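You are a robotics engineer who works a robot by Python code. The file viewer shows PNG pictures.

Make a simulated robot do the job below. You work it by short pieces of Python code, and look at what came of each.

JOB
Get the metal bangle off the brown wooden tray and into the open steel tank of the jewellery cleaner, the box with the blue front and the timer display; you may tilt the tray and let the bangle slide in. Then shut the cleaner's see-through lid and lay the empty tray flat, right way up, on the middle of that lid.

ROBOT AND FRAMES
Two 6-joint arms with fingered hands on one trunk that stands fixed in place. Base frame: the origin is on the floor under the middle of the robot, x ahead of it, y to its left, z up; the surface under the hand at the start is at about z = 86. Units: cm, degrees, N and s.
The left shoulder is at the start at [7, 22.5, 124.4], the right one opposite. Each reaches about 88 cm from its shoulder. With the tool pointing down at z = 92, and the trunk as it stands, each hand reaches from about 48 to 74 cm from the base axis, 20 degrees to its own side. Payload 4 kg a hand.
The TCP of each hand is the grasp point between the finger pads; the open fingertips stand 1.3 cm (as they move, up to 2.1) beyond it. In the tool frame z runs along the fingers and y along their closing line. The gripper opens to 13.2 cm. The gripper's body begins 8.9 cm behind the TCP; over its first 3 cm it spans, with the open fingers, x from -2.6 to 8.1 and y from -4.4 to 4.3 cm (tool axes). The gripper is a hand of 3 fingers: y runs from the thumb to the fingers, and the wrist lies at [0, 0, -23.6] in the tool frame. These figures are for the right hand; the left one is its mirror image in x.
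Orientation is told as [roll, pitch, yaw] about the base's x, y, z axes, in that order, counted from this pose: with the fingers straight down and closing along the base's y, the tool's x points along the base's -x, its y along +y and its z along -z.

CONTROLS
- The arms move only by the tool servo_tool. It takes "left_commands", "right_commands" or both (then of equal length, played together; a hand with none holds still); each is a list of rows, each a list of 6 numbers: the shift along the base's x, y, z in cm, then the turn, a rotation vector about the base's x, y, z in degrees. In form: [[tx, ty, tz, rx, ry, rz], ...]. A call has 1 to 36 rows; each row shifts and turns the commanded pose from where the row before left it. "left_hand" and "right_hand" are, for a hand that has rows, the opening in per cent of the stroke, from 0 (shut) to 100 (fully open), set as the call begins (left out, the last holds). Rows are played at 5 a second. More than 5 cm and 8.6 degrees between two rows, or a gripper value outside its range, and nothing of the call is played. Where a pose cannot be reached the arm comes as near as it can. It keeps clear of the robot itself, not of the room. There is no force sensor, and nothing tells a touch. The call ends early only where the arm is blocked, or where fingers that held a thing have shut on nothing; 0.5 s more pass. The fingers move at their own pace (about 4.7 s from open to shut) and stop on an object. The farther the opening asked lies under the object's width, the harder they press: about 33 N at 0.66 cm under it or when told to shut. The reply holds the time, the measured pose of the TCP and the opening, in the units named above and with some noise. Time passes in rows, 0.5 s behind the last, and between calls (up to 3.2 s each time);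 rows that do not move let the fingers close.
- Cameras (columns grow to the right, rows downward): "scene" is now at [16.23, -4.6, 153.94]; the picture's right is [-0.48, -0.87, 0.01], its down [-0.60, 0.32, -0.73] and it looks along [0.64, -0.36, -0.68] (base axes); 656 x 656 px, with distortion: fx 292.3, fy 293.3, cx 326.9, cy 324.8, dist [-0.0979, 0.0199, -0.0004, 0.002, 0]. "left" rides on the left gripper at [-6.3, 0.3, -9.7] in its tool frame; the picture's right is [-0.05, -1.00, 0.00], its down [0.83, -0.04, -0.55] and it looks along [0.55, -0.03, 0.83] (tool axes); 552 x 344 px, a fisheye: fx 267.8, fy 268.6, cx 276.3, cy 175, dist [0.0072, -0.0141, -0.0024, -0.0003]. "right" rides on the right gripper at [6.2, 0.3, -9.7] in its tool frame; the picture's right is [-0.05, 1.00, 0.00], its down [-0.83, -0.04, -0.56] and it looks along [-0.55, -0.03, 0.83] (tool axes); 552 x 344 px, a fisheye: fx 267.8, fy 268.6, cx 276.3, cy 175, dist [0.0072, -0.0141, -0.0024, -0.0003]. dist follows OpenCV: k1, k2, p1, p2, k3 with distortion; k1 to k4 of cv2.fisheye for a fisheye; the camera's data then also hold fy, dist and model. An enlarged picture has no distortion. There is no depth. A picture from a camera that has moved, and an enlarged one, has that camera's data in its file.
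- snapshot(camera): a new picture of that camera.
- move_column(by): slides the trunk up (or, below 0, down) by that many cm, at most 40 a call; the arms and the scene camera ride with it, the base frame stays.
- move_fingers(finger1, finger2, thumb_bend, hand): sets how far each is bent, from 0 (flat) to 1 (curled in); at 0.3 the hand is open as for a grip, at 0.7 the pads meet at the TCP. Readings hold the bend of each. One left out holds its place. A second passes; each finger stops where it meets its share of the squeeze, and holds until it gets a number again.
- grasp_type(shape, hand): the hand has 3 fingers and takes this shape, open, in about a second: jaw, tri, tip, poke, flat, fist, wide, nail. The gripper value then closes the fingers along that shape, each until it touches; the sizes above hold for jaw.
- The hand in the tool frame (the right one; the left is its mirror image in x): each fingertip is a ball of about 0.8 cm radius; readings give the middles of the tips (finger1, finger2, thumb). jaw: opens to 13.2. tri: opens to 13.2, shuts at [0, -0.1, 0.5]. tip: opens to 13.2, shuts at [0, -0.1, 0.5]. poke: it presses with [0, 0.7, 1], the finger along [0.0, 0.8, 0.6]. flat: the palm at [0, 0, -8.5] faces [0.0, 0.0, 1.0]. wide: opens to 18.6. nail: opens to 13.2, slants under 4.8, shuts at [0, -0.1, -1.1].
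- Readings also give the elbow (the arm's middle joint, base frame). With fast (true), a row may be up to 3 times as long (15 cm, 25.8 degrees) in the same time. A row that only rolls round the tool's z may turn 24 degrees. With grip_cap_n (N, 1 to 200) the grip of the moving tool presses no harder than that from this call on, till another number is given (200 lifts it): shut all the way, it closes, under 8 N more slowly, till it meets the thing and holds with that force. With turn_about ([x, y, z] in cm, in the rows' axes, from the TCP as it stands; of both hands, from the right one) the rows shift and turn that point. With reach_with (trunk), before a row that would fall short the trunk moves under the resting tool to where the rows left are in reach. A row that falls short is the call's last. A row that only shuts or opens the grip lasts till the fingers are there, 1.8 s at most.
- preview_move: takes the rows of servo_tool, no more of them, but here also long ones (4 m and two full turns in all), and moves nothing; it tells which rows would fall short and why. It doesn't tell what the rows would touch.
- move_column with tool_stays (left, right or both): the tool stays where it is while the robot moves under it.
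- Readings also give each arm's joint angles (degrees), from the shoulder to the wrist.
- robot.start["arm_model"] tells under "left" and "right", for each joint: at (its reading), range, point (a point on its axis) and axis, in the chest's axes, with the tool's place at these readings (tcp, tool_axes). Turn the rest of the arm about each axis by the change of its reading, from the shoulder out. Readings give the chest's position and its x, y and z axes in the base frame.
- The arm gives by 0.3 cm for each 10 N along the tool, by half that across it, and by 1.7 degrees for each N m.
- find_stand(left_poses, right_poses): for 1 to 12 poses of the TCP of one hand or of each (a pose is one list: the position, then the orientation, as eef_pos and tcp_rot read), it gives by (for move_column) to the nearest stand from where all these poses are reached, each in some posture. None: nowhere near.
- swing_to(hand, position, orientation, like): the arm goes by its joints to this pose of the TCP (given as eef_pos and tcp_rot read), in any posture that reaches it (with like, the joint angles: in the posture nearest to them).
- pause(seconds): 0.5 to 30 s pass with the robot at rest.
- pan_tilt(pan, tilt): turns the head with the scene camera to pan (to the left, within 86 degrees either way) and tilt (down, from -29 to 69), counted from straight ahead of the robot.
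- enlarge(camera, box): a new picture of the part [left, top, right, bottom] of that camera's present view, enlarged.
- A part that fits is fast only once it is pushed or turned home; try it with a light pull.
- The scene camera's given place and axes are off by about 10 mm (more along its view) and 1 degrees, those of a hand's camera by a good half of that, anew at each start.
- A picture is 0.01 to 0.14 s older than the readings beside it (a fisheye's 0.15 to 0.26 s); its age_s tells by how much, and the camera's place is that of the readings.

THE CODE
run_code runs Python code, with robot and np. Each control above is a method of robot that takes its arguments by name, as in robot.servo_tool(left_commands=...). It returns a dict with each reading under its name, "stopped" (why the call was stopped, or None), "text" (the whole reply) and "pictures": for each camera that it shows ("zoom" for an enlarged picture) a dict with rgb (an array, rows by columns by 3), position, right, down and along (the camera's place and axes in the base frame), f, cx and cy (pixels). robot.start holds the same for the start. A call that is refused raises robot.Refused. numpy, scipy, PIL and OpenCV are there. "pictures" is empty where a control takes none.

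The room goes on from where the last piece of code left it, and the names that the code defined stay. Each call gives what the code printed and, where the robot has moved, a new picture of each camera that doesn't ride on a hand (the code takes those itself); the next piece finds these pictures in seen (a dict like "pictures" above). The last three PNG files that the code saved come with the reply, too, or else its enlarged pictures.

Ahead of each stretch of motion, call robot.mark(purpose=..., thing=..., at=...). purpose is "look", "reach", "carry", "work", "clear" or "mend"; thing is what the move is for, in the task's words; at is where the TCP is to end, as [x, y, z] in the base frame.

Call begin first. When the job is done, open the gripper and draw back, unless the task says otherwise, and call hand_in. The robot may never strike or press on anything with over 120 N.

Request:
begin()

```text
The code runs in /workdir/runs/start0.
time: 0.0
left_eef_pos: [54.65, 22.35, 123.9]
left_tcp_rot: [0.0, 0.1, 0.0]
left_finger_gap: 13.2
left_shape: jaw
left_bend: [0.3, 0.3, 0.3]
left_fingertips: [[-1.2, 7.44, 0.51], [1.21, 7.42, 0.49], [-0.02, -7.51, 0.42]]
left_joint angles: [160.7, 0.0, 0.0, 85.5, 0.0, -74.2, 90.0]
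left_elbow: [20.51, 22.9, 153.93]
right_eef_pos: [54.65, -22.58, 124.05]
right_tcp_rot: [-0.1, 0.1, -0.1]
right_finger_gap: 13.2
right_shape: jaw
right_bend: [0.3, 0.3, 0.3]
right_fingertips: [[1.18, 7.4, 0.43], [-1.16, 7.44, 0.46], [0.0, -7.5, 0.4]]
right_joint angles: [160.8, 0.0, 0.0, 85.4, 0.0, -74.3, -90.0]
right_elbow: [20.55, -22.54, 153.9]
trunk travel left (down, up): [-77.7, 6.3]
chest position: [2.45, 0.15, 124.32]
chest axes: [[0.9998, 0.0, -0.0191], [0.0, 1.0, 0.0], [0.0191, 0.0, 0.9998]]
head pan, tilt: [-29.0, 41.9]
at 0 s; pictures: scene
```

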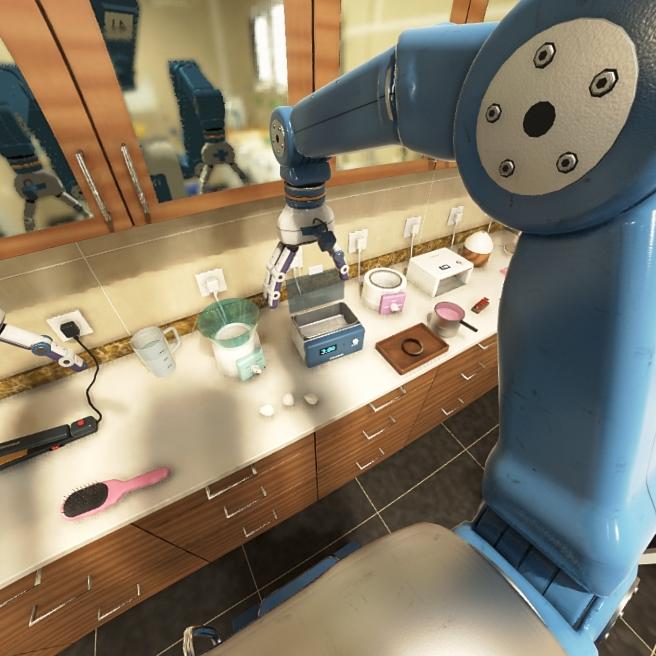

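```python
from PIL import Image
import json
print(robot.start.keys())
print(json.dumps(robot.start['arm_model'], default=str)[:3000])
s=robot.start['pictures']['scene']
print({k:v for k,v in s.items() if k!='rgb'})
r=robot.enlarge(camera='scene',box=[270,250,470,400])
z=r['pictures']['zoom']; print({k:v for k,v in z.items() if k!='rgb'}, z['rgb'].shape)
Image.fromarray(z['rgb']).save('z0.png')
r=robot.snapshot(camera='right')
p=r['pictures']['right']; print({k:v for k,v in p.items() if k!='rgb'})
Image.fromarray(p['rgb']).save('r0.png')
```

```text
dict_keys(['stopped', 'text', 'time', 'left_eef_pos', 'left_tcp_rot', 'left_finger_gap', 'left_shape', 'left_bend', 'left_fingertips', 'left_joint angles', 'left_elbow', 'right_eef_pos', 'right_tcp_rot', 'right_finger_gap', 'right_shape', 'right_bend', 'right_fingertips', 'right_joint angles', 'right_elbow', 'trunk travel left (down, up)', 'chest position', 'chest axes', 'head pan, tilt', 'pictures', 'arm_model'])
{"left": {"at": [160.72, 0.0, 0.0, 85.54, 0.0, -74.16, 90.0], "range": [[-66.0, 170.0], [-23.0, 147.0], [0.0, 0.0], [2.0, 144.0], [-164.0, 164.0], [-115.0, 115.0], [-172.0, 172.0]], "point": [[4.62, 15.5, 0.13], [4.62, 22.5, 0.13], [7.64, 22.5, 9.33], [17.53, 22.5, 29.84], [28.11, 22.5, 30.35], [49.08, 22.5, 25.23], [49.28, 22.5, 19.73]], "axis": [[0.0, -1.0, 0.0], [-0.9501, 0.0, 0.312], [0.0, 0.0, 0.0], [0.0, 1.0, -0.0001], [-0.9715, 0.0, 0.2372], [0.0, -1.0, 0.0], [-0.0368, 0.0, 0.9993]], "slides": [false, false, false, false, false, false, false], "tcp": [49.95, 22.5, 1.61], "tool_axes": [[-0.9993, 0.0, -0.0368], [0.0, 1.0, 0.0], [0.0368, 0.0, -0.9993]]}, "right": {"at": [160.75, 0.0, 0.0, 85.4, 0.0, -74.34, -90.0], "range": [[-66.0, 170.0], [-23.0, 147.0], [0.0, 0.0], [2.0, 144.0], [-164.0, 164.0], [-115.0, 115.0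], [-172.0, 172.0]], "point": [[4.62, -15.5, 0.13], [4.62, -22.5, 0.13], [7.63, -22.5, 9.33], [17.52, -22.5, 29.85], [28.09, -22.5, 30.39], [49.08, -22.5, 25.33], [49.28, -22.5, 19.83]], "axis": [[0.0, -1.0, 0.0], [0.9502, 0.0, -0.3115], [0.0, 0.0, 0.0], [0.0, 1.0, 0.0001], [0.9722, 0.0, -0.2343], [0.0, -1.0, 0.0], [0.0368, 0.0, -0.9993]], "slides": [false, false, false, false, false, false, false], "tcp": [49.95, -22.5, 1.71], "tool_axes": [[-0.9993, 0.0001, -0.0368], [0.0001, 1.0, 0.0], [0.0368, 0.0, -0.9993]]}}
{'position': array([ 16.23,  -4.6 , 153.94]), 'right': array([-0.4848, -0.8746,  0.0093]), 'down': array([-0.5983,  0.3238, -0.733 ]), 'along': array([ 0.638 , -0.3609, -0.6802]), 'f': 292.3, 'cx': 326.9, 'cy': 324.8, 'fy': 293.3, 'dist': array([-0.0979,  0.0199, -0.0004,  0.002 ,  0.    ]), 'model': 'radial', 'age_s': 0.022}
{'position': array([ 16.23,  -4.6 , 153.94]), 'right': array([-0.4848, -0.8746,  0.0093]), 'down': array([-0.5983,  0.3238, -0.733 ]), 'along': array([ 0.638 , -0.3609, -0.6802]), 'f': 937.4, 'cx': 184.6, 'cy': 327.0, 'age_s': 0.022} (656, 656, 3)
{'position': array([ 48.39, -22.24, 133.96]), 'right': array([ 5.180e-02,  9.986e-01, -4.000e-04]), 'down': array([ 0.831 , -0.043 ,  0.5547]), 'along': array([ 0.5539, -0.0291, -0.832 ]), 'f': 267.8, 'cx': 276.3, 'cy': 175.0, 'fy': 268.6, 'dist': array([ 0.0072, -0.0141, -0.0024, -0.0003]), 'model': 'fisheye', 'age_s': 0.187}
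at 0 s; pictures: z0.png, r0.png
```

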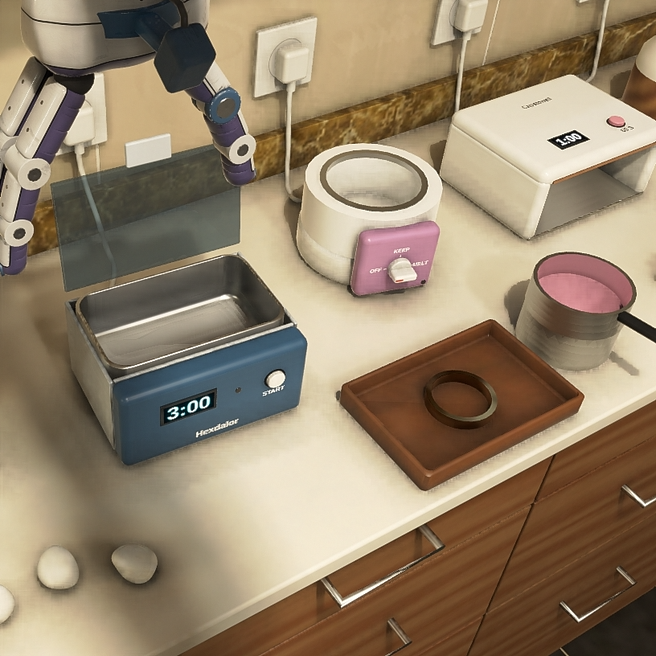

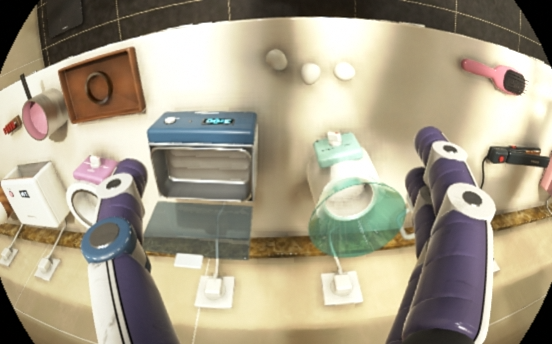

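```python
def zoom(cam,box,name):
    r=robot.enlarge(camera=cam,box=box)
    z=r['pictures']['zoom']
    Image.fromarray(z['rgb']).save(name+'.png')
    print(name,z['rgb'].shape,{k:v for k,v in z.items() if k!='rgb'})
    return z
Z={}
Z['s_tray']=zoom('scene',[365,300,465,400],'s_tray')
Z['r_tray']=zoom('right',[40,30,170,140],'r_tray')
Z['r_cl']=zoom('right',[110,95,290,280],'r_cl')
```

```text
s_tray (656, 656, 3) {'position': array([ 16.23,  -4.6 , 153.94]), 'right': array([-0.4848, -0.8746,  0.0093]), 'down': array([-0.5983,  0.3238, -0.733 ]), 'along': array([ 0.638 , -0.3609, -0.6802]), 'f': 1852.8, 'cx': -241.8, 'cy': 163.7, 'age_s': 0.022}
r_tray (552, 552, 3) {'position': array([ 48.39, -22.24, 133.96]), 'right': array([ 5.180e-02,  9.986e-01, -4.000e-04]), 'down': array([ 0.831 , -0.043 ,  0.5547]), 'along': array([ 0.5539, -0.0291, -0.832 ]), 'f': 522.0, 'cx': 771.9, 'cy': 548.1, 'age_s': 0.187}
r_cl (552, 552, 3) {'position': array([ 48.39, -22.24, 133.96]), 'right': array([ 5.180e-02,  9.986e-01, -4.000e-04]), 'down': array([ 0.831 , -0.043 ,  0.5547]), 'along': array([ 0.5539, -0.0291, -0.832 ]), 'f': 659.4, 'cx': 509.8, 'cy': 234.6, 'age_s': 0.187}
at 0 s; pictures: s_tray.png, r_tray.png, r_cl.png
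```

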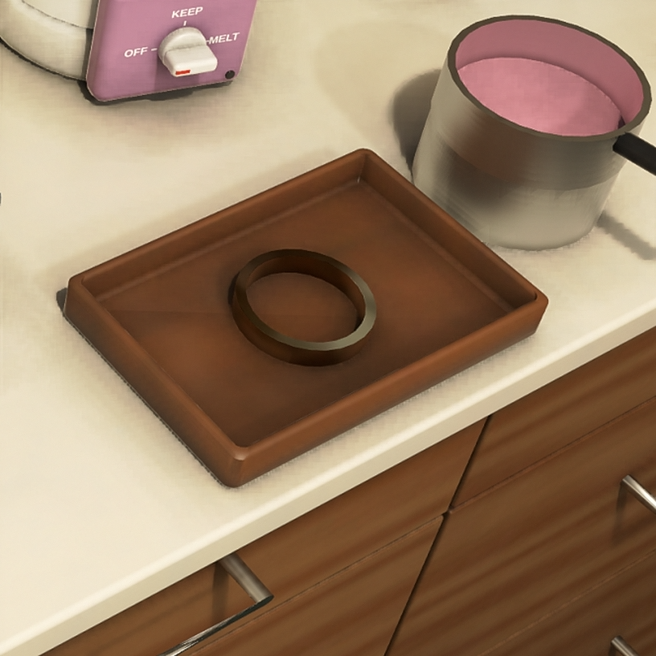

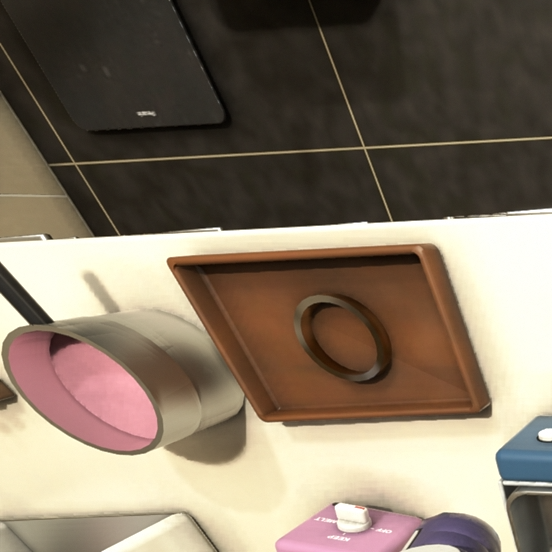

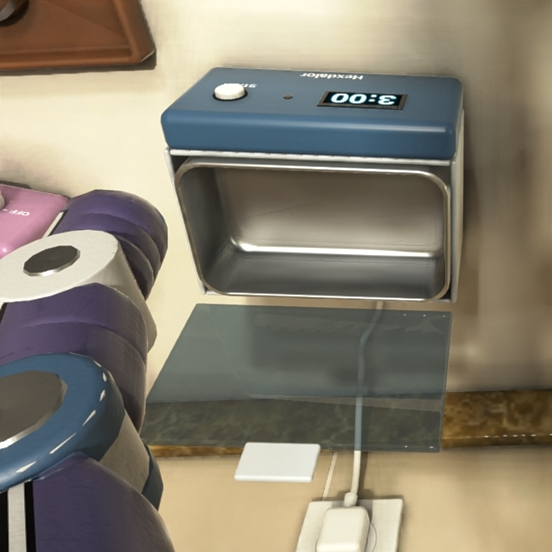

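```python
Z['s_cl']=zoom('scene',[272,258,382,372],'s_cl')
r=robot.snapshot(camera='left')
p=r['pictures']['left']; print({k:v for k,v in p.items() if k!='rgb'})
Image.fromarray(p['rgb']).save('l0.png')
```

```text
s_cl (656, 656, 3) {'position': array([ 16.23,  -4.6 , 153.94]), 'right': array([-0.4848, -0.8746,  0.0093]), 'down': array([-0.5983,  0.3238, -0.733 ]), 'along': array([ 0.638 , -0.3609, -0.6802]), 'f': 1673.0, 'cx': 327.9, 'cy': 384.7, 'age_s': 0.022}
{'position': array([ 61.08,  22.91, 133.63]), 'right': array([ 0.0502, -0.9988, -0.0014]), 'down': array([-0.8297, -0.0425,  0.5566]), 'along': array([-0.5559, -0.0268, -0.8308]), 'f': 267.8, 'cx': 276.3, 'cy': 175.0, 'fy': 268.6, 'dist': array([ 0.0072, -0.0141, -0.0024, -0.0003]), 'model': 'fisheye', 'age_s': 0.184}
at 0 s; pictures: s_cl.png, l0.png
```

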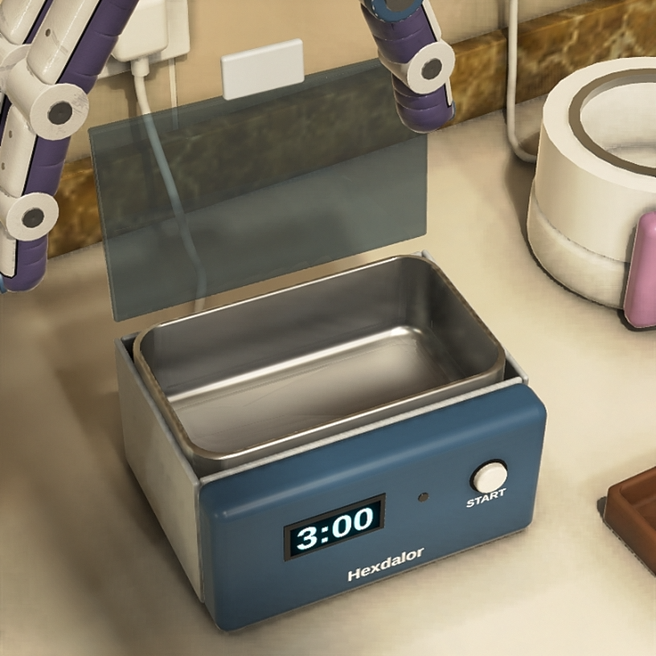

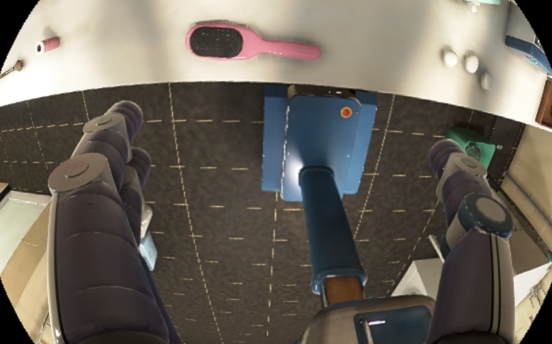

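```python
np.set_printoptions(precision=2,suppress=True,linewidth=160)
def ray(z,u,v):
    d=z['along']+z['right']*(u-z['cx'])/z['f']+z['down']*(v-z['cy'])/z.get('fy',z['f'])
    return np.array(z['position'],float),d/np.linalg.norm(d)
def tri(*obs):
    A=np.zeros((3,3));b=np.zeros(3);R=[]
    for z,u,v in obs:
        o,d=ray(z,u,v);M=np.eye(3)-np.outer(d,d);A+=M;b+=M@o;R.append((o,M))
    p=np.linalg.solve(A,b)
    return p,[round(float(np.linalg.norm(M@(p-o))),2) for o,M in R]
def onz(z,u,v,h):
    o,d=ray(z,u,v);return o+d*(h-o[2])/d[2]
def proj(z,p):
    q=np.array(p,float)-z['position'];w=q@z['along']
    return np.array([z['cx']+z['f']*(q@z['right'])/w,z['cy']+z.get('fy',z['f'])*(q@z['down'])/w])
st,rt,sc,rc=Z['s_tray'],Z['r_tray'],Z['s_cl'],Z['r_cl']
for n,a,b in [('tray near-left',(240,453),(430,248)),('tray near-right',(545,297),(170,261)),('tray far-right',(364,152),(264,418)),('tray far-left',(72,281),(483,409)),('bangle top c',(305,298),(340,338))]:
    print(n,tri((st,*a),(rt,*b)))
for n,a,b in [('lid top-left',(90,128),(441,452)),('lid bot-left',(114,321),(452,312)),('lid bot-right',(426,235),(196,303)),('tab top-left',(222,57),(313,482)),('tab top-right',(302,39),(235,478)),('tab bl',(225,100),(320,445)),('tab br',(304,81),(245,443)),('button',(490,476),(229,91)),('dot',(423,496),(288,98)),('disp TL',(284,526),(405,110)),('disp BR',(385,527),(325,91)),('body back-left',(117,339),(455,302)),('body front-left',(197,483),(455,163)),('body front-right',(527,379),(166,150))]:
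    print(n,tri((sc,*a),(rc,*b)))
```

```text
tray near-left (array([ 49.96, -47.65,  90.06]), [0.26, 0.26])
tray near-right (array([ 49.78, -65.78,  91.11]), [0.05, 0.05])
tray far-right (array([ 61.3 , -65.27,  91.44]), [0.26, 0.26])
tray far-left (array([ 62.11, -47.92,  89.74]), [0.05, 0.05])
bangle top c (array([ 55.71, -56.81,  90.16]), [0.17, 0.17])
lid top-left (array([ 83.14, -28.52, 106.4 ]), [0.11, 0.11])
lid bot-left (array([ 81.73, -28.41,  94.59]), [0.13, 0.13])
lid bot-right (array([ 77.32, -45.69,  97.48]), [0.45, 0.45])
tab top-left (array([ 87.52, -38.05, 105.23]), [0.02, 0.02])
tab top-right (array([ 85.23, -42.12, 106.47]), [0.32, 0.32])
tab bl (array([ 86.27, -37.68, 103.23]), [0.13, 0.13])
tab br (array([ 83.62, -41.45, 104.95]), [0.39, 0.39])
button (array([ 63.51, -41.11,  93.03]), [0.24, 0.24])
dot (array([ 64.47, -37.72,  92.31]), [0.19, 0.19])
disp TL (array([ 65.31, -30.03,  93.22]), [0.03, 0.03])
disp BR (array([ 64.66, -35.63,  90.87]), [0.17, 0.17])
body back-left (array([ 81.42, -28.28,  93.65]), [0.04, 0.04])
body front-left (array([ 68.56, -26.94,  94.81]), [0.01, 0.01])
body front-right (array([ 65.94, -44.67,  96.24]), [0.27, 0.27])
at 0 s; pictures: none, as the robot has not moved
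```

```python
for h in (86,):
    print('cleaner front-left bottom',onz(sc,224,632,h),onz(rc,459,78,h))
    print('cleaner front-right bottom',onz(sc,531,525,h),onz(rc,215,68,h))
for h in (88,88.5):
  for n,a,b in [('tray near-left',(240,453),(430,248)),('tray near-right',(545,297),(170,261)),('tray far-right',(364,152),(264,418)),('tray far-left',(72,281),(483,409)),('bangle top c',(305,298),(340,338))]:
    print(n,onz(st,*a,h),onz(rt,*b,h))
Z['s_a']=zoom('scene',[180,250,340,430],'s_a')
Z['r_a']=zoom('right',[245,20,425,200],'r_a')
Z['r_b']=zoom('right',[170,180,390,344],'r_b')
```

```text
cleaner front-left bottom [ 66.14 -26.87  86.  ] [ 65.94 -27.01  86.  ]
cleaner front-right bottom [ 64.76 -44.96  86.  ] [ 64.22 -45.17  86.  ]
tray near-left [ 51.06 -49.36  88.  ] [ 50.08 -48.54  88.  ]
tray near-right [ 51.42 -68.73  88.  ] [ 49.89 -69.02  88.  ]
tray far-right [ 63.61 -68.22  88.  ] [ 62.44 -69.15  88.  ]
tray far-left [ 63.34 -49.03  88.  ] [ 62.64 -49.    88.  ]
bangle top c [ 56.99 -58.35  88.  ] [ 56.08 -58.75  88.  ]
tray near-left [ 50.8  -49.02  88.5 ] [ 50.06 -48.25  88.5 ]
tray near-right [ 51.16 -68.25  88.5 ] [ 49.87 -68.51  88.5 ]
tray far-right [ 63.25 -67.74  88.5 ] [ 62.28 -68.64  88.5 ]
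tray far-left [ 62.98 -48.69  88.5 ] [ 62.49 -48.71  88.5 ]
bangle top c [ 56.68 -57.94  88.5 ] [ 56.   -58.35  88.5 ]
s_a (656, 656, 3) {'position': array([ 16.23,  -4.6 , 153.94]), 'right': array([-0.48, -0.87,  0.01]), 'down': array([-0.6 ,  0.32, -0.73]), 'along': array([ 0.64, -0.36, -0.68]), 'f': 1029.7, 'cx': 574.5, 'cy': 271.2, 'age_s': 0.022}
r_a (552, 552, 3) {'position': array([ 48.39, -22.24, 133.96]), 'right': array([ 0.05,  1.  , -0.  ]), 'down': array([ 0.83, -0.04,  0.55]), 'along': array([ 0.55, -0.03, -0.83]), 'f': 649.9, 'cx': 85.8, 'cy': 484.1, 'age_s': 0.187}
r_b (552, 552, 3) {'position': array([ 48.39, -22.24, 133.96]), 'right': array([ 0.05,  1.  , -0.  ]), 'down': array([ 0.83, -0.04,  0.55]), 'along': array([ 0.55, -0.03, -0.83]), 'f': 539.8, 'cx': 265.1, 'cy': 58.2, 'age_s': 0.187}
at 0 s; pictures: s_a.png, r_a.png, r_b.png
```

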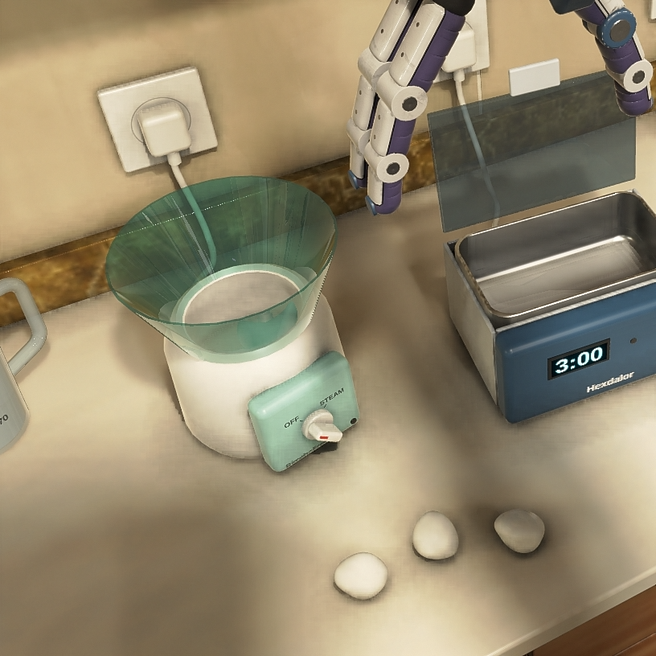

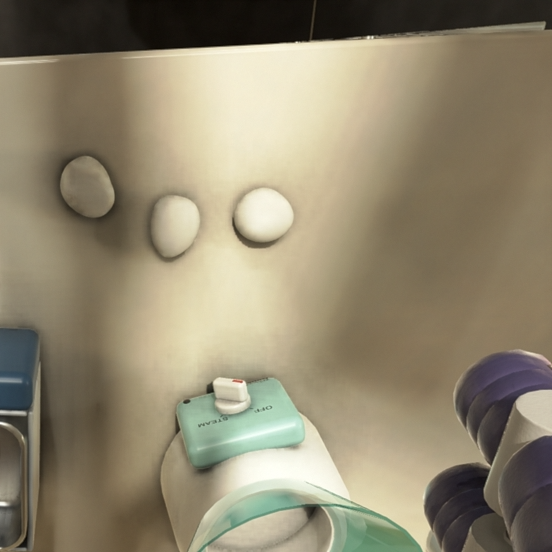

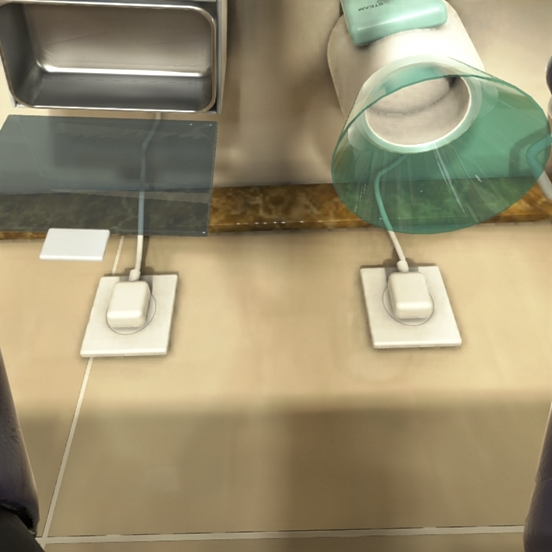

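```python
from scipy.optimize import least_squares
from scipy.spatial.transform import Rotation as Rot
def corr(z,c):
    B=np.array([z['right'],z['down'],z['along']]).T
    B2=B@Rot.from_rotvec(np.radians(c[3:])).as_matrix()
    o=dict((k,v) for k,v in z.items() if k!='rgb'); o['position']=np.array(z['position'])+B@c[:3]
    o['right'],o['down'],o['along']=B2.T
    return o
P0=dict(cx=73.5,cy=-36.5,cyaw=-5,D=12.5,W=18,H=94.5,ub=6.5,zb=95.5,ut=8,zt=107,Wl=18,Wt=4.5,u1=9,z1=106,u2=9.5,z2=109,uf=-8.5,dv0=6,dv1=1,dz0=93,dz1=91,
        tx=56,ty=-58.7,tyaw=0,tD=12.5,tW=20,tz=88,wall=93,sz0=96,sz1=104,s1y=-10,s2y=-30,sw=8,hs=86,ex=47,fW=18,ufb=-8.3)
def model(P):
    M={}
    def C(u,v,z):
        a=np.radians(P['cyaw']);return np.array([P['cx']+u*np.cos(a)-v*np.sin(a),P['cy']+u*np.sin(a)+v*np.cos(a),z])
    def T(u,v,z):
        a=np.radians(P['tyaw']);return np.array([P['tx']+u*np.cos(a)-v*np.sin(a),P['ty']+u*np.sin(a)+v*np.cos(a),z])
    for s,n in ((1,'L'),(-1,'R')):
        M['bf'+n]=C(-P['D']/2,s*P['W']/2,P['H']);M['bb'+n]=C(P['D']/2,s*P['W']/2,P['H'])
        M['lb'+n]=C(P['ub'],s*P['Wl']/2,P['zb']);M['lt'+n]=C(P['ut'],s*P['Wl']/2,P['zt'])
        M['tb'+n]=C(P['u1'],s*P['Wt']/2,P['z1']);M['tt'+n]=C(P['u2'],s*P['Wt']/2,P['z2'])
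        M['tn'+n]=T(-P['tD']/2,s*P['tW']/2,P['tz']);M['tf'+n]=T(P['tD']/2,s*P['tW']/2,P['tz'])
        M['s1t'+n]=np.array([P['wall'],P['s1y']+s*P['sw']/2,P['sz1']]);M['s1b'+n]=np.array([P['wall'],P['s1y']+s*P['sw']/2,P['sz0']])
        M['s2t'+n]=np.array([P['wall'],P['s2y']+s*P['sw']/2,P['sz1']]);M['s2b'+n]=np.array([P['wall'],P['s2y']+s*P['sw']/2,P['sz0']])
        M['fb'+n]=C(P['ufb'],s*P['fW']/2,P['hs']+0.3)
    M['dTL']=C(P['uf'],P['dv0'],P['dz0']);M['dTR']=C(P['uf'],P['dv1'],P['dz0']);M['dBL']=C(P['uf'],P['dv0'],P['dz1']);M['dBR']=C(P['uf'],P['dv1'],P['dz1'])
    return M
OBS=[('s_tray','tnL',240,453,3),('s_tray','tnR',543,297,3),('s_tray','tfR',364,152,3),('s_tray','tfL',74,281,3),
('r_tray','tnL',427,248,2),('r_tray','tnR',171,261,2),('r_tray','tfR',264,417,2),('r_tray','tfL',481,409,2),
('s_cl','ltL',90,128,1.5),('s_cl','lbL',114,321,1.5),('s_cl','lbR',426,235,1.5),('s_cl','ttL',222,57,1.5),('s_cl','ttR',302,39,1.5),('s_cl','tbL',225,100,1.5),('s_cl','tbR',304,81,1.5),
('s_cl','dTL',284,526,1.5),('s_cl','dBR',385,527,1.5),('s_cl','dTR',385,492,1.5),('s_cl','dBL',286,563,1.5),('s_cl','bbL',117,339,2),('s_cl','bfL',197,483,2),('s_cl','bfR',527,379,2),('s_cl','bbR',425,251,2),('s_cl','fbL',222,630,5),('s_cl','fbR',531,525,5),
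('r_cl','ltL',441,452,1.5),('r_cl','lbL',452,312,1.5),('r_cl','lbR',196,303,1.5),('r_cl','ttL',313,482,1.5),('r_cl','ttR',235,478,1.5),('r_cl','tbL',320,445,1.5),('r_cl','tbR',245,443,1.5),
('r_cl','dTL',404,110,1.5),('r_cl','dBR',325,91,1.5),('r_cl','dTR',317,106,1.5),('r_cl','dBL',408,95,1.5),('r_cl','bbL',455,302,2),('r_cl','bfL',455,163,2),('r_cl','bfR',165,150,2),('r_cl','bbR',204,294,2),('r_cl','fbL',460,80,4),('r_cl','fbR',214,69,4),
('s_a','s1tL',97,91,2),('s_a','s1tR',196,68,2),('s_a','s1bL',126,172,2),('s_a','s1bR',217,147,2),('s_a','s2bR',489,66,2),
('r_b','s1tL',461,346,2),('r_b','s1tR',373,348,2),('r_b','s1bL',438,266,2),('r_b','s1bR',360,267,2),('r_b','s2tL',167,354,2),('r_b','s2tR',80,356,2),('r_b','s2bL',178,275,2),('r_b','s2bR',101,276,2)]
def fit(P0,OBS,model,extra=None):
    keys=list(P0)
    def un(x): return dict(zip(keys,x[12:])),x[:6],x[6:12]
    def res(x):
        P,cs,cr=un(x);M=model(P)
        cams={k:corr(Z[k],cs if k[0]=='s' else cr) for k in set(o[0] for o in OBS)}
        r=[cs/np.array([.7,.7,1.2,.7,.7,.7]),cr/np.array([.4,.4,.6,.4,.4,.4]),[(P['hs']-86)/0.3]]
        for k,n,u,v,s in OBS: r.append((proj(cams[k],M[n])-[u,v])/s)
        r.append([(P[k]-P0[k])/50 for k in keys])
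        if extra: r.append(extra(P,cs,cr))
        return np.concatenate(r)
    s=least_squares(res,np.r_[np.zeros(12),[P0[k] for k in keys]])
    sd=np.sqrt(np.diag(np.linalg.inv(s.jac.T@s.jac)))
    P,cs,cr=un(s.x)
    print('cost',s.cost,'cs',cs,'cr',cr)
    print({k:(round(float(P[k]),2),round(float(d),2)) for k,d in zip(keys,sd[12:])})
    rr=s.fun[13:13+2*len(OBS)].reshape(-1,2)
    print([(o[0],o[1],r.round(1)) for o,r in zip(OBS,rr) if abs(r).max()>1.8])
    return P,cs,cr
P,cs,cr=fit(P0,OBS,model)
Z['s_cab']=zoom('scene',[0,100,480,420],'s_cab')
Z['s_hand']=zoom('scene',[240,170,380,320],'s_hand')
```

```text
cost 15.139824417081881 cs [-0.63  0.3  -0.75  0.24  0.55  0.88] cr [-0.24 -0.02  0.18  0.1   0.49 -0.23]
{'cx': (73.09, 0.58), 'cy': (-36.51, 0.49), 'cyaw': (-5.42, 0.33), 'D': (11.75, 0.2), 'W': (18.5, 0.25), 'H': (95.43, 0.43), 'ub': (5.83, 0.18), 'zb': (96.66, 0.44), 'ut': (6.56, 0.38), 'zt': (108.43, 0.46), 'Wl': (18.54, 0.25), 'Wt': (4.34, 0.08), 'u1': (6.66, 0.21), 'z1': (108.1, 0.39), 'u2': (7.01, 0.22), 'z2': (110.32, 0.39), 'uf': (-8.43, 0.22), 'dv0': (5.73, 0.12), 'dv1': (0.13, 0.12), 'dz0': (93.31, 0.48), 'dz1': (90.66, 0.5), 'tx': (56.36, 0.56), 'ty': (-58.27, 0.7), 'tyaw': (-0.16, 0.4), 'tD': (12.22, 0.21), 'tW': (19.34, 0.31), 'tz': (88.59, 0.58), 'wall': (100.0, 0.99), 'sz0': (97.9, 0.62), 'sz1': (106.42, 0.54), 's1y': (-10.19, 0.52), 's2y': (-38.22, 0.62), 'sw': (8.3, 0.17), 'hs': (86.05, 0.3), 'ex': (47.0, 50.0), 'fW': (18.19, 0.35), 'ufb': (-8.0, 0.32)}
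[('r_tray', 'tnL', array([-2. ,  0.3]))]
s_cab (656, 656, 3) {'position': array([ 16.23,  -4.6 , 153.94]), 'right': array([-0.48, -0.87,  0.01]), 'down': array([-0.6 ,  0.32, -0.73]), 'along': array([ 0.64, -0.36, -0.68]), 'f': 355.0, 'cx': 455.5, 'cy': 417.9, 'age_s': 0.022}
s_hand (656, 656, 3) {'position': array([ 16.23,  -4.6 , 153.94]), 'right': array([-0.48, -0.87,  0.01]), 'down': array([-0.6 ,  0.32, -0.73]), 'along': array([ 0.64, -0.36, -0.68]), 'f': 1234.8, 'cx': 403.7, 'cy': 676.1, 'age_s': 0.022}
at 0 s; pictures: s_cab.png, s_hand.png
```

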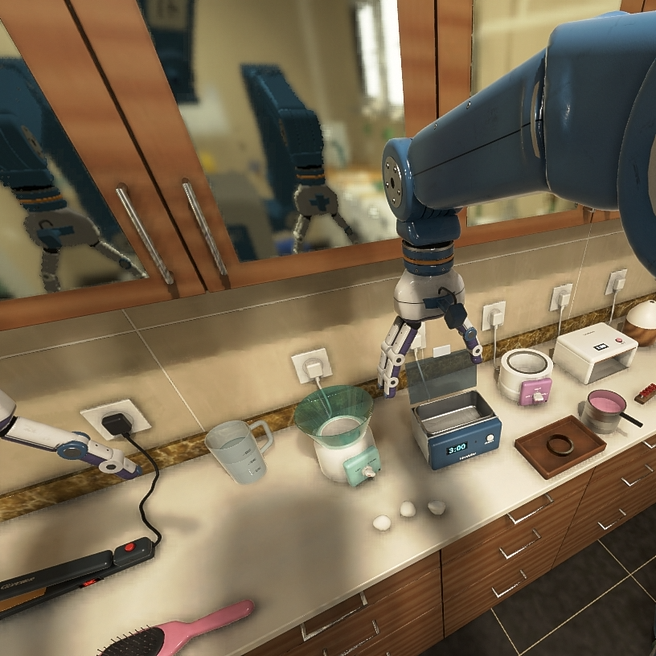

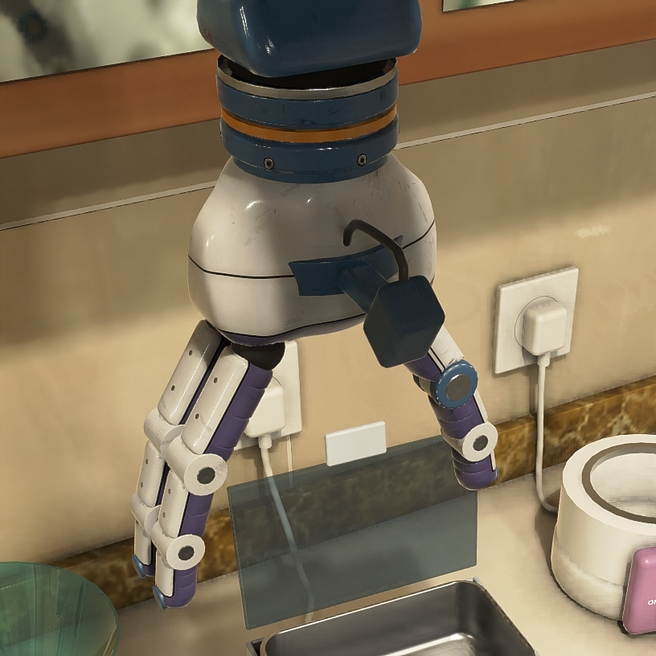

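```python
R0=np.diag([-1.,1,-1])
def Rof(rpy): return Rot.from_euler('xyz',rpy,degrees=True).as_matrix()@R0
def rpyof(R): return Rot.from_matrix(R@R0.T).as_euler('xyz',degrees=True)
S=robot.start
p0=np.array(S['right_eef_pos']);Rr=Rof(S['right_tcp_rot'])
tips0=[p0+Rr@np.array(t) for t in S['right_fingertips']]
for t in tips0: print(t,proj(Z['s_hand'],t),proj(corr(Z['s_hand'],cs),t))
def model2(P):
    M=model(P);M['f1']=tips0[0];M['th']=tips0[2];return M
OBS2=OBS+[('s_hand','f1',176,589,4),('s_hand','th',477,471,4)]
P,cs,cr=fit(P,OBS2,model2)
C={k:corr(Z[k],cs if k[0]=='s' else cr) for k in Z}
m=onz(C['s_cab'],299,252,123.6);print('mirror img',m,'mirror x',(m[0]+53.5)/2)
o,d=ray(C['s_cab'],205,292);xm=(m[0]+53.5)/2;print('cab bottom',o+d*(xm-o[0])/d[0])
# tank rim
for a in [(270,288),(340,414),(165,405),(470,302)]: print('tank s',onz(C['s_cl'],*a,96.2))
for a in [(320,297),(310,166),(447,235),(188,230)]: print('tank r',onz(C['r_cl'],*a,96.2))
for a in [(234,290),(376,308),(295,249),(318,350)]: print('bangle s',onz(C['s_tray'],*a,87.8))
for a in [(294,320),(386,355),(322,295),(360,381)]: print('bangle r',onz(C['r_tray'],*a,87.8))
print(tri((C['s_tray'],305,299.5),(C['r_tray'],340,338)))
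print('pot top',tri((C['s_tray'],549,77),(C['r_tray'],83,390)))
for a in [(448,58),(650,100)]: print(onz(C['s_tray'],*a,94))
print('tank floor crease', tri((C['s_cl'],408,331),(C['r_cl'],240,248)))
```

```text
[ 53.48 -15.18 123.61] [170.91 586.96] [176.8  589.02]
[ 55.82 -15.14 123.57] [148.99 555.79] [154.11 558.8 ]
[ 54.64 -30.08 123.66] [480.67 470.59] [478.63 470.69]
cost 15.125849437193148 cs [-0.59  0.31 -0.82  0.24  0.56  0.88] cr [-0.27 -0.04  0.14  0.11  0.48 -0.22]
{'cx': (73.06, 0.45), 'cy': (-36.56, 0.31), 'cyaw': (-5.43, 0.32), 'D': (11.76, 0.17), 'W': (18.51, 0.2), 'H': (95.43, 0.4), 'ub': (5.83, 0.17), 'zb': (96.66, 0.41), 'ut': (6.57, 0.38), 'zt': (108.43, 0.41), 'Wl': (18.55, 0.21), 'Wt': (4.34, 0.07), 'u1': (6.67, 0.2), 'z1': (108.1, 0.34), 'u2': (7.02, 0.21), 'z2': (110.33, 0.33), 'uf': (-8.44, 0.21), 'dv0': (5.73, 0.11), 'dv1': (0.13, 0.12), 'dz0': (93.3, 0.45), 'dz1': (90.65, 0.48), 'tx': (56.31, 0.43), 'ty': (-58.33, 0.54), 'tyaw': (-0.17, 0.39), 'tD': (12.23, 0.18), 'tW': (19.36, 0.26), 'tz': (88.59, 0.56), 'wall': (100.01, 0.87), 'sz0': (97.88, 0.59), 'sz1': (106.42, 0.5), 's1y': (-10.22, 0.36), 's2y': (-38.29, 0.45), 'sw': (8.31, 0.15), 'hs': (86.05, 0.29), 'ex': (47.0, 50.0), 'fW': (18.21, 0.32), 'ufb': (-8.01, 0.31)}
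[('r_tray', 'tnL', array([-2. ,  0.3]))]
mirror img [119.28 -17.03 123.6 ] mirror x 86.38787615918743
cab bottom [ 86.39   3.46 129.54]
tank s [ 78.66 -36.64  96.2 ]
tank s [ 68.14 -34.92  96.2 ]
tank s [ 73.09 -27.57  96.2 ]
tank s [ 72.24 -45.48  96.2 ]
tank r [ 78.2  -37.52  96.2 ]
tank r [ 67.52 -35.98  96.2 ]
tank r [ 73.22 -27.75  96.2 ]
tank r [ 71.99 -45.29  96.2 ]
bangle s [ 58.57 -55.89  87.8 ]
bangle s [ 54.18 -61.13  87.8 ]
bangle s [ 59.24 -60.47  87.8 ]
bangle s [ 53.53 -56.76  87.8 ]
bangle r [ 54.77 -61.69  87.8 ]
bangle r [ 57.81 -55.44  87.8 ]
bangle r [ 53.06 -58.45  87.8 ]
bangle r [ 59.85 -58.68  87.8 ]
(array([ 56.28, -58.46,  87.93]), [0.06, 0.06])
pot top (array([ 57.92, -74.5 ,  94.33]), [0.06, 0.06])
[ 61.77 -71.46  94.  ]
[ 54.33 -77.83  94.  ]
tank floor crease (array([ 77.69, -45.27,  90.15]), [0.06, 0.06])
at 0 s; pictures: none, as the robot has not moved
```

```python
last=S
cmd_p=np.array(S['right_eef_pos'],float); cmd_R=Rof(S['right_tcp_rot'])
def ori(yaw,tilt=0,az=0):
    # yaw about z, then tilt the fingers forward (towards azimuth az) by tilt
    a=np.radians(az);ax=np.array([np.sin(a),-np.cos(a),0])
    return Rot.from_rotvec(ax*np.radians(tilt)).as_matrix()@Rof([0,0,yaw])
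def bez(pts,n=200):
    t=np.linspace(0,1,n)[:,None];q=[np.array(p,float)[None]*np.ones((n,1)) for p in pts]
    while len(q)>1: q=[(1-t)*a+t*b for a,b in zip(q[:-1],q[1:])]
    return q[0]
def sm(x): x=np.clip(x,0,1);return x*x*(3-2*x)
def path(ctrl,R1,v=4.0,w=7.0,rot=(0,1),p0=None,Rs=None,n=None):
    p0=cmd_p if p0 is None else p0;Rs=cmd_R if Rs is None else Rs
    c=bez([p0]+list(ctrl));s=np.r_[0,np.cumsum(np.linalg.norm(np.diff(c,axis=0),axis=1))]
    f=s/s[-1] if s[-1]>1e-6 else np.linspace(0,1,len(s))
    rv=Rot.from_matrix(R1@Rs.T).as_rotvec();ang=np.degrees(np.linalg.norm(rv))
    g=f if rot==(0,1) else sm((f-rot[0])/(rot[1]-rot[0]))
    cost=np.r_[0,np.cumsum(((np.diff(s)/v)**4+(np.diff(g)*ang/w)**4)**.25+1e-9)]
    N=n or max(2,int(np.ceil(cost[-1]*1.34)))
    tt=(np.arange(N)+.5)/N;vel=sm(tt/.25)*sm((1-tt)/.25)+.08;u=np.cumsum(vel)/vel.sum()*cost[-1]
    return [(np.array([np.interp(k,cost,c[:,i]) for i in range(3)]),Rot.from_rotvec(rv*np.interp(k,cost,g)).as_matrix()@Rs) for k in u]
def rows_of(poses):
    p,R=cmd_p,cmd_R;out=[]
    for q,Q in poses:
        out.append([float(x) for x in np.r_[q-p,np.degrees(Rot.from_matrix(Q@R.T).as_rotvec())]]);p,R=q,Q
    return out
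def show(r):
    print('t',r['time'],'stopped',r['stopped']);
    for k in ['right_eef_pos','right_tcp_rot','right_finger_gap','right_bend','right_fingertips','right_joint angles','right_elbow','chest position']: print(' ',k,r[k])
def go(poses,gap=None,**kw):
    global cmd_p,cmd_R,last
    if gap is not None: kw['right_hand']=float(np.clip(gap/13.2*100,0,100))
    r=robot.servo_tool(right_commands=rows_of(poses),**kw);last=r
    cmd_p,cmd_R=poses[-1][0].copy(),poses[-1][1].copy()
    show(r);print('  cmd',cmd_p,rpyof(cmd_R))
    if r['stopped']:
        print(r['text']);cmd_p=np.array(r['right_eef_pos'],float);cmd_R=Rof(r['right_tcp_rot'])
    return r
def prev(poses): print(robot.preview_move(right_commands=rows_of(poses))['text'])
prev([(np.array([56.3,-58.5,98]),ori(0)),(np.array([56.3,-58.5,88.7]),ori(0)),(np.array([56.3,-58.5,102]),ori(0)),(np.array([70,-36.3,103]),ori(-5.4,14,-5.4)),(np.array([72.4,-36.5,92]),ori(-5.4,14,-5.4))])
print(robot.find_stand(right_poses=[[56.3,-58.5,88.7,0,0,0],[72.4,-36.5,92]+list(rpyof(ori(-5.4,14,-5.4))),[50.2,-58.3,88,0,0,-90],[66.9,-36,98.5,0,0,-95.4],[79.5,-37.2,109]+list(rpyof(ori(-95.4,30,-5.4)))])['text'])
```

```text
every row is in reach
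right fingertips at the last pose, as now bent (base frame): [[71.9, -29.0, 91.2], [74.2, -29.2, 91.8], [71.6, -43.9, 91.6]]
by: None
at 0 s; pictures: scene
```

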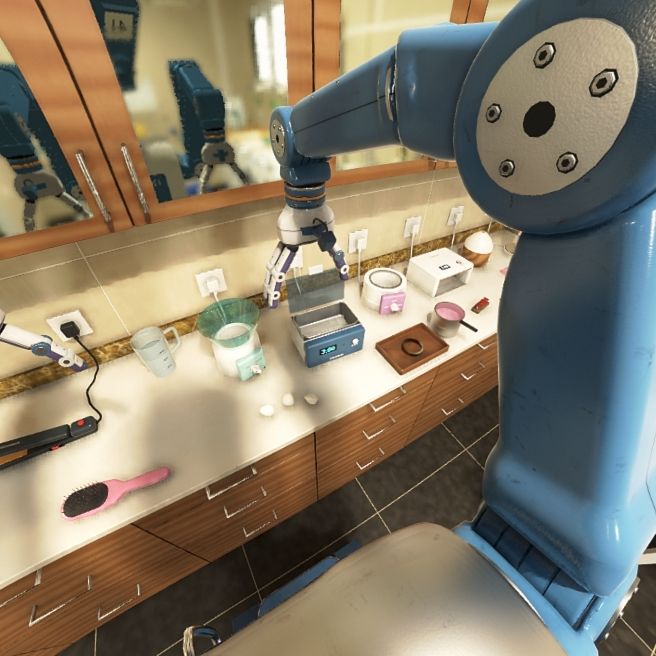

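```python
AM=S['arm_model']['right']
def fk(q,rd=None):
    rd=rd or last
    Rm=np.eye(3);t=np.zeros(3);pts=[]
    for a,p,q0,qi in zip(AM['axis'],AM['point'],AM['at'],q):
        a=np.array(a);p=np.array(p);pts.append(Rm@p+t)
        if np.linalg.norm(a)<.5: continue
        Rj=Rot.from_rotvec(a/np.linalg.norm(a)*np.radians(qi-q0)).as_matrix()
        t=Rm@(p-Rj@p)+t;Rm=Rm@Rj
    B=np.array(rd['chest axes']).T;c=np.array(rd['chest position'])
    return c+B@(Rm@np.array(AM['tcp'])+t),B@Rm@np.array(AM['tool_axes']).T,[c+B@p for p in pts]
def ik(p,R,q0=None):
    q0=np.array(last['right_joint angles'] if q0 is None else q0,float);idx=[0,1,3,4,5,6]
    lo=np.array([AM['range'][i][0] for i in idx]);hi=np.array([AM['range'][i][1] for i in idx])
    def f(x):
        q=np.zeros(7);q[idx]=x;a,b,_=fk(q);return np.r_[a-p,np.degrees(Rot.from_matrix(b@R.T).as_rotvec())*.4]
    s=least_squares(f,np.clip(q0[idx],lo+.1,hi-.1),bounds=(lo,hi));q=np.zeros(7);q[idx]=s.x
    return q,np.linalg.norm(s.fun)
print(fk(S['right_joint angles'])[:2])
for p,R in [([56.3,-58.5,88.7],ori(0)),([72.4,-36.5,92],ori(-5.4,14,-5.4)),([50.2,-58.3,88],ori(-90)),([66.9,-36,98.5],ori(-95.4)),([66.9,-36,98.5],ori(-95.4,4,-5.4)),([79.5,-37.2,109],ori(-95.4,30,-5.4)),([79.5,-37.2,109],ori(-95.4,40,-5.4)),([79.5,-37.2,109],ori(-95.4,50,-5.4)),([66,-36,98],ori(-95.4,70,-5.4))]:
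    q,e=ik(np.array(p),R,[100,10,0,40,0,-70,-45]);print(p,rpyof(R),q,round(e,2),'elbow',fk(q)[2][3],robot.find_stand(right_poses=[p+[float(x) for x in rpyof(R)]])['text'])
```

```text
(array([ 52.44, -22.35, 125.12]), array([[-1.  ,  0.  ,  0.02],
       [ 0.  ,  1.  ,  0.  ],
       [-0.02, -0.  , -1.  ]]))
[56.3, -58.5, 88.7] [0. 0. 0.] [ 100.65   38.07    0.     39.6    -7.63  -59.05 -123.65] 0.0 elbow [ 32.59 -42.24 126.11] by: None
[72.4, -36.5, 92] [ -0.  -14.   -5.4] [102.41  13.61   0.    42.05  -1.26 -46.17 -97.5 ] 0.0 elbow [ 38.34 -29.94 128.17] by: None
[50.2, -58.3, 88] [  0.   0. -90.] [115.53  47.08   0.    63.53 -25.39 -47.4  -26.33] 0.0 elbow [ 28.19 -45.97 131.13] by: -10.0
[66.9, -36, 98.5] [  0.    0.  -95.4] [110.83  13.9    0.    45.09  -5.4  -65.28  -5.37] 0.0 elbow [ 37.4 -30.1 132.7] by: None
[66.9, -36, 98.5] [  4.    0.  -95.4] [115.22  14.63   0.    53.86  -6.71 -56.84  -4.62] 0.0 elbow [ 36.59 -30.5  134.95] by: 0.0
[79.5, -37.2, 109] [ 30.    0.  -95.4] [114.36  13.46   0.    38.42  -1.87 -45.6   -7.42] 0.0 elbow [ 36.89 -29.86 134.57] by: None
[79.5, -37.2, 109] [ 40.    0.  -95.4] [122.27  15.04   0.    57.84  -3.4  -23.95  -7.67] 0.0 elbow [ 35.01 -30.72 138.46] by: 0.0
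[79.5, -37.2, 109] [ 50.    0.  -95.4] [125.47  16.56   0.    69.63   0.98  -5.4  -13.52] 0.0 elbow [ 33.99 -31.54 139.86] by: 0.0
[66, -36, 98] [ 70.    0.  -95.4] [119.85  26.85   0.   107.47 -14.53  57.08 -10.84] 0.0 elbow [ 33.53 -36.92 136.09] by: 0.0
at 0 s; pictures: scene
```

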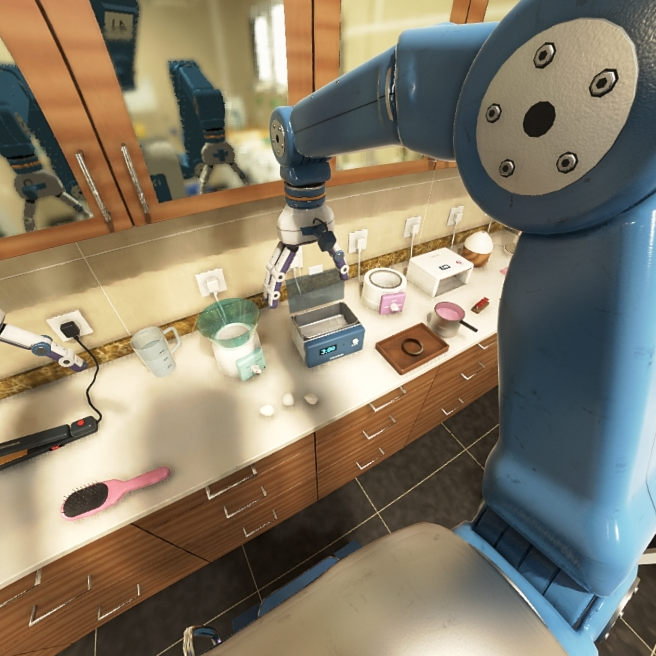

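```python
robot.mark(purpose='reach',thing='metal bangle',at=[56.3,-58.5,88.8])
ps=path([[55.2,-36,122],[56.3,-58.5,113],[56.3,-58.5,97]],ori(0),v=4.2)
print(len(ps))
r=go(ps,gap=9.6)
def snap(cam,name):
    p=robot.snapshot(camera=cam)['pictures'][cam];Image.fromarray(p['rgb']).resize((p['rgb'].shape[1]*2,p['rgb'].shape[0]*2),Image.LANCZOS).save(name+'.png');return p
F={}
F['r1']=snap('right','r1')
Z['r1_b']=zoom('right',[170,10,380,220],'r1_b')
Z['s1']=zoom('scene',[355,270,475,390],'s1')
```

```text
16
t 3.7 stopped None
  right_eef_pos [56.39, -58.35, 96.94]
  right_tcp_rot [0.4, 0.2, 0.1]
  right_finger_gap 9.34
  right_bend [0.41, 0.41, 0.42]
  right_fingertips [[1.22, 5.61, 0.5], [-1.28, 5.59, 0.45], [0.0, -5.72, 0.42]]
  right_joint angles [122.4, 43.2, 0.0, 55.7, -23.9, -60.8, -116.5]
  right_elbow [28.6, -45.09, 134.35]
  chest position [2.49, 0.14, 124.32]
  cmd [ 56.3 -58.5  97. ] [0. 0. 0.]
r1_b (552, 552, 3) {'position': array([ 50.14, -58.07, 106.8 ]), 'right': array([0.05, 1.  , 0.01]), 'down': array([ 0.83, -0.04,  0.55]), 'along': array([ 0.55, -0.02, -0.83]), 'f': 574.3, 'cx': 279.7, 'cy': 441.2, 'age_s': 0.157}
s1 (656, 656, 3) {'position': array([ 16.26,  -4.61, 153.94]), 'right': array([-0.48, -0.87,  0.01]), 'down': array([-0.6 ,  0.32, -0.73]), 'along': array([ 0.64, -0.36, -0.68]), 'f': 1546.7, 'cx': -149.0, 'cy': 299.2, 'age_s': 0.026}
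at 4 s; pictures: scene, r1.png, r1_b.png, s1.png
```

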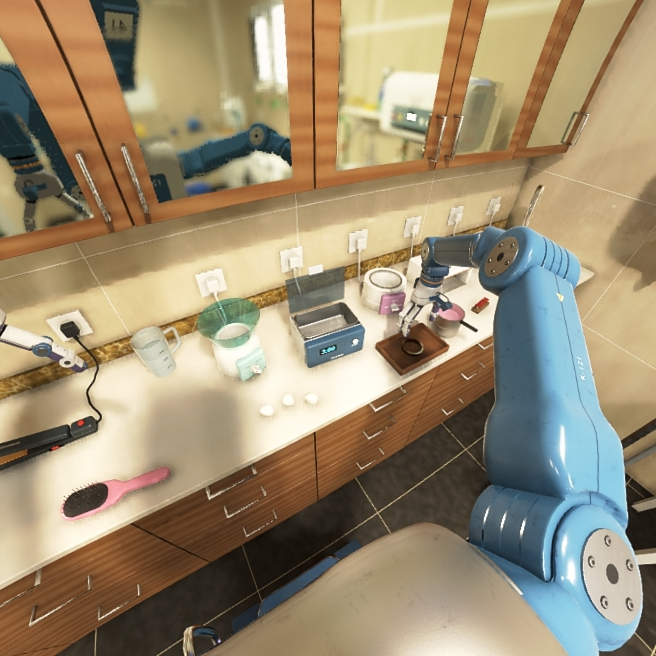

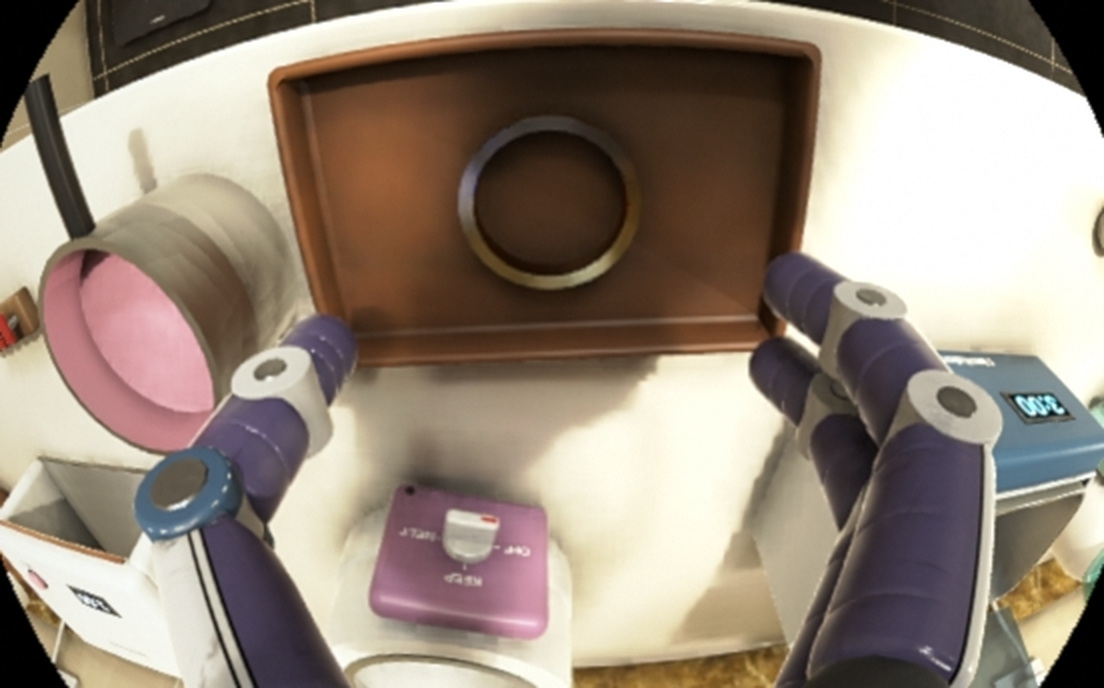

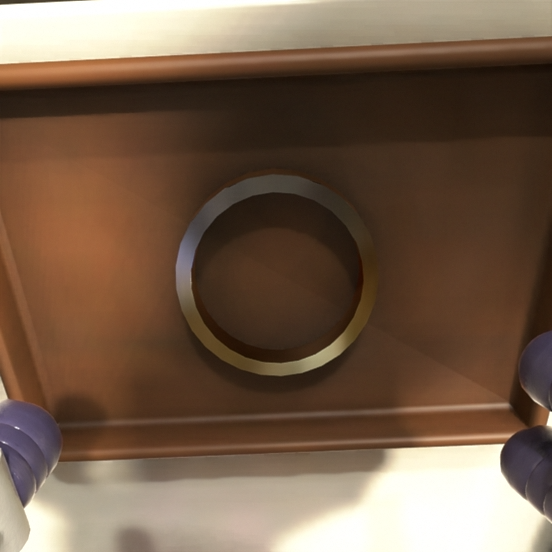

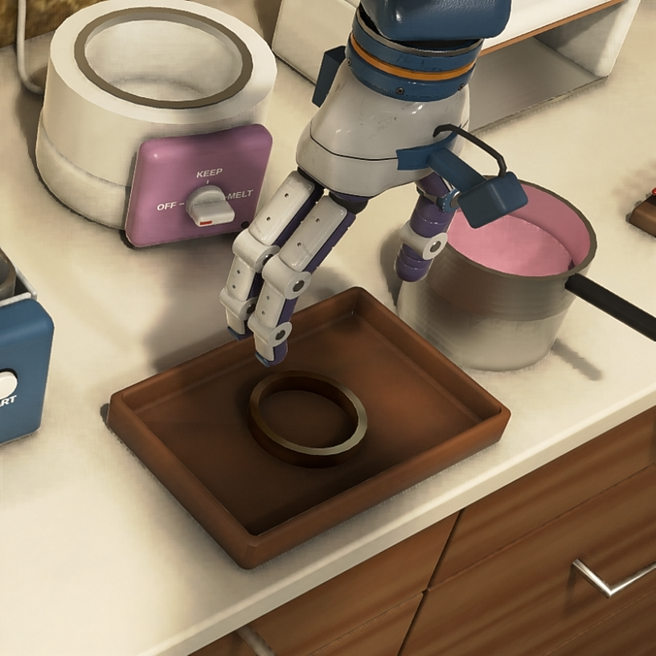

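```python
Z['r1_L']=zoom('right',[270,5,450,185],'r1_L')
Z['r1_R']=zoom('right',[100,15,280,195],'r1_R')
Z['r1_c']=zoom('right',[455,160,552,270],'r1_c')
```

```text
r1_L (552, 552, 3) {'position': array([ 50.14, -58.07, 106.8 ]), 'right': array([0.05, 1.  , 0.01]), 'down': array([ 0.83, -0.04,  0.55]), 'along': array([ 0.55, -0.02, -0.83]), 'f': 581.2, 'cx': 15.5, 'cy': 524.8, 'age_s': 0.157}
r1_R (552, 552, 3) {'position': array([ 50.14, -58.07, 106.8 ]), 'right': array([0.05, 1.  , 0.01]), 'down': array([ 0.83, -0.04,  0.55]), 'along': array([ 0.55, -0.02, -0.83]), 'f': 590.7, 'cx': 542.5, 'cy': 495.5, 'age_s': 0.157}
r1_c (552, 552, 3) {'position': array([ 50.14, -58.07, 106.8 ]), 'right': array([0.05, 1.  , 0.01]), 'down': array([ 0.83, -0.04,  0.55]), 'along': array([ 0.55, -0.02, -0.83]), 'f': 498.8, 'cx': -393.5, 'cy': 136.6, 'age_s': 0.157}
at 4 s; pictures: r1_L.png, r1_R.png, r1_c.png
```

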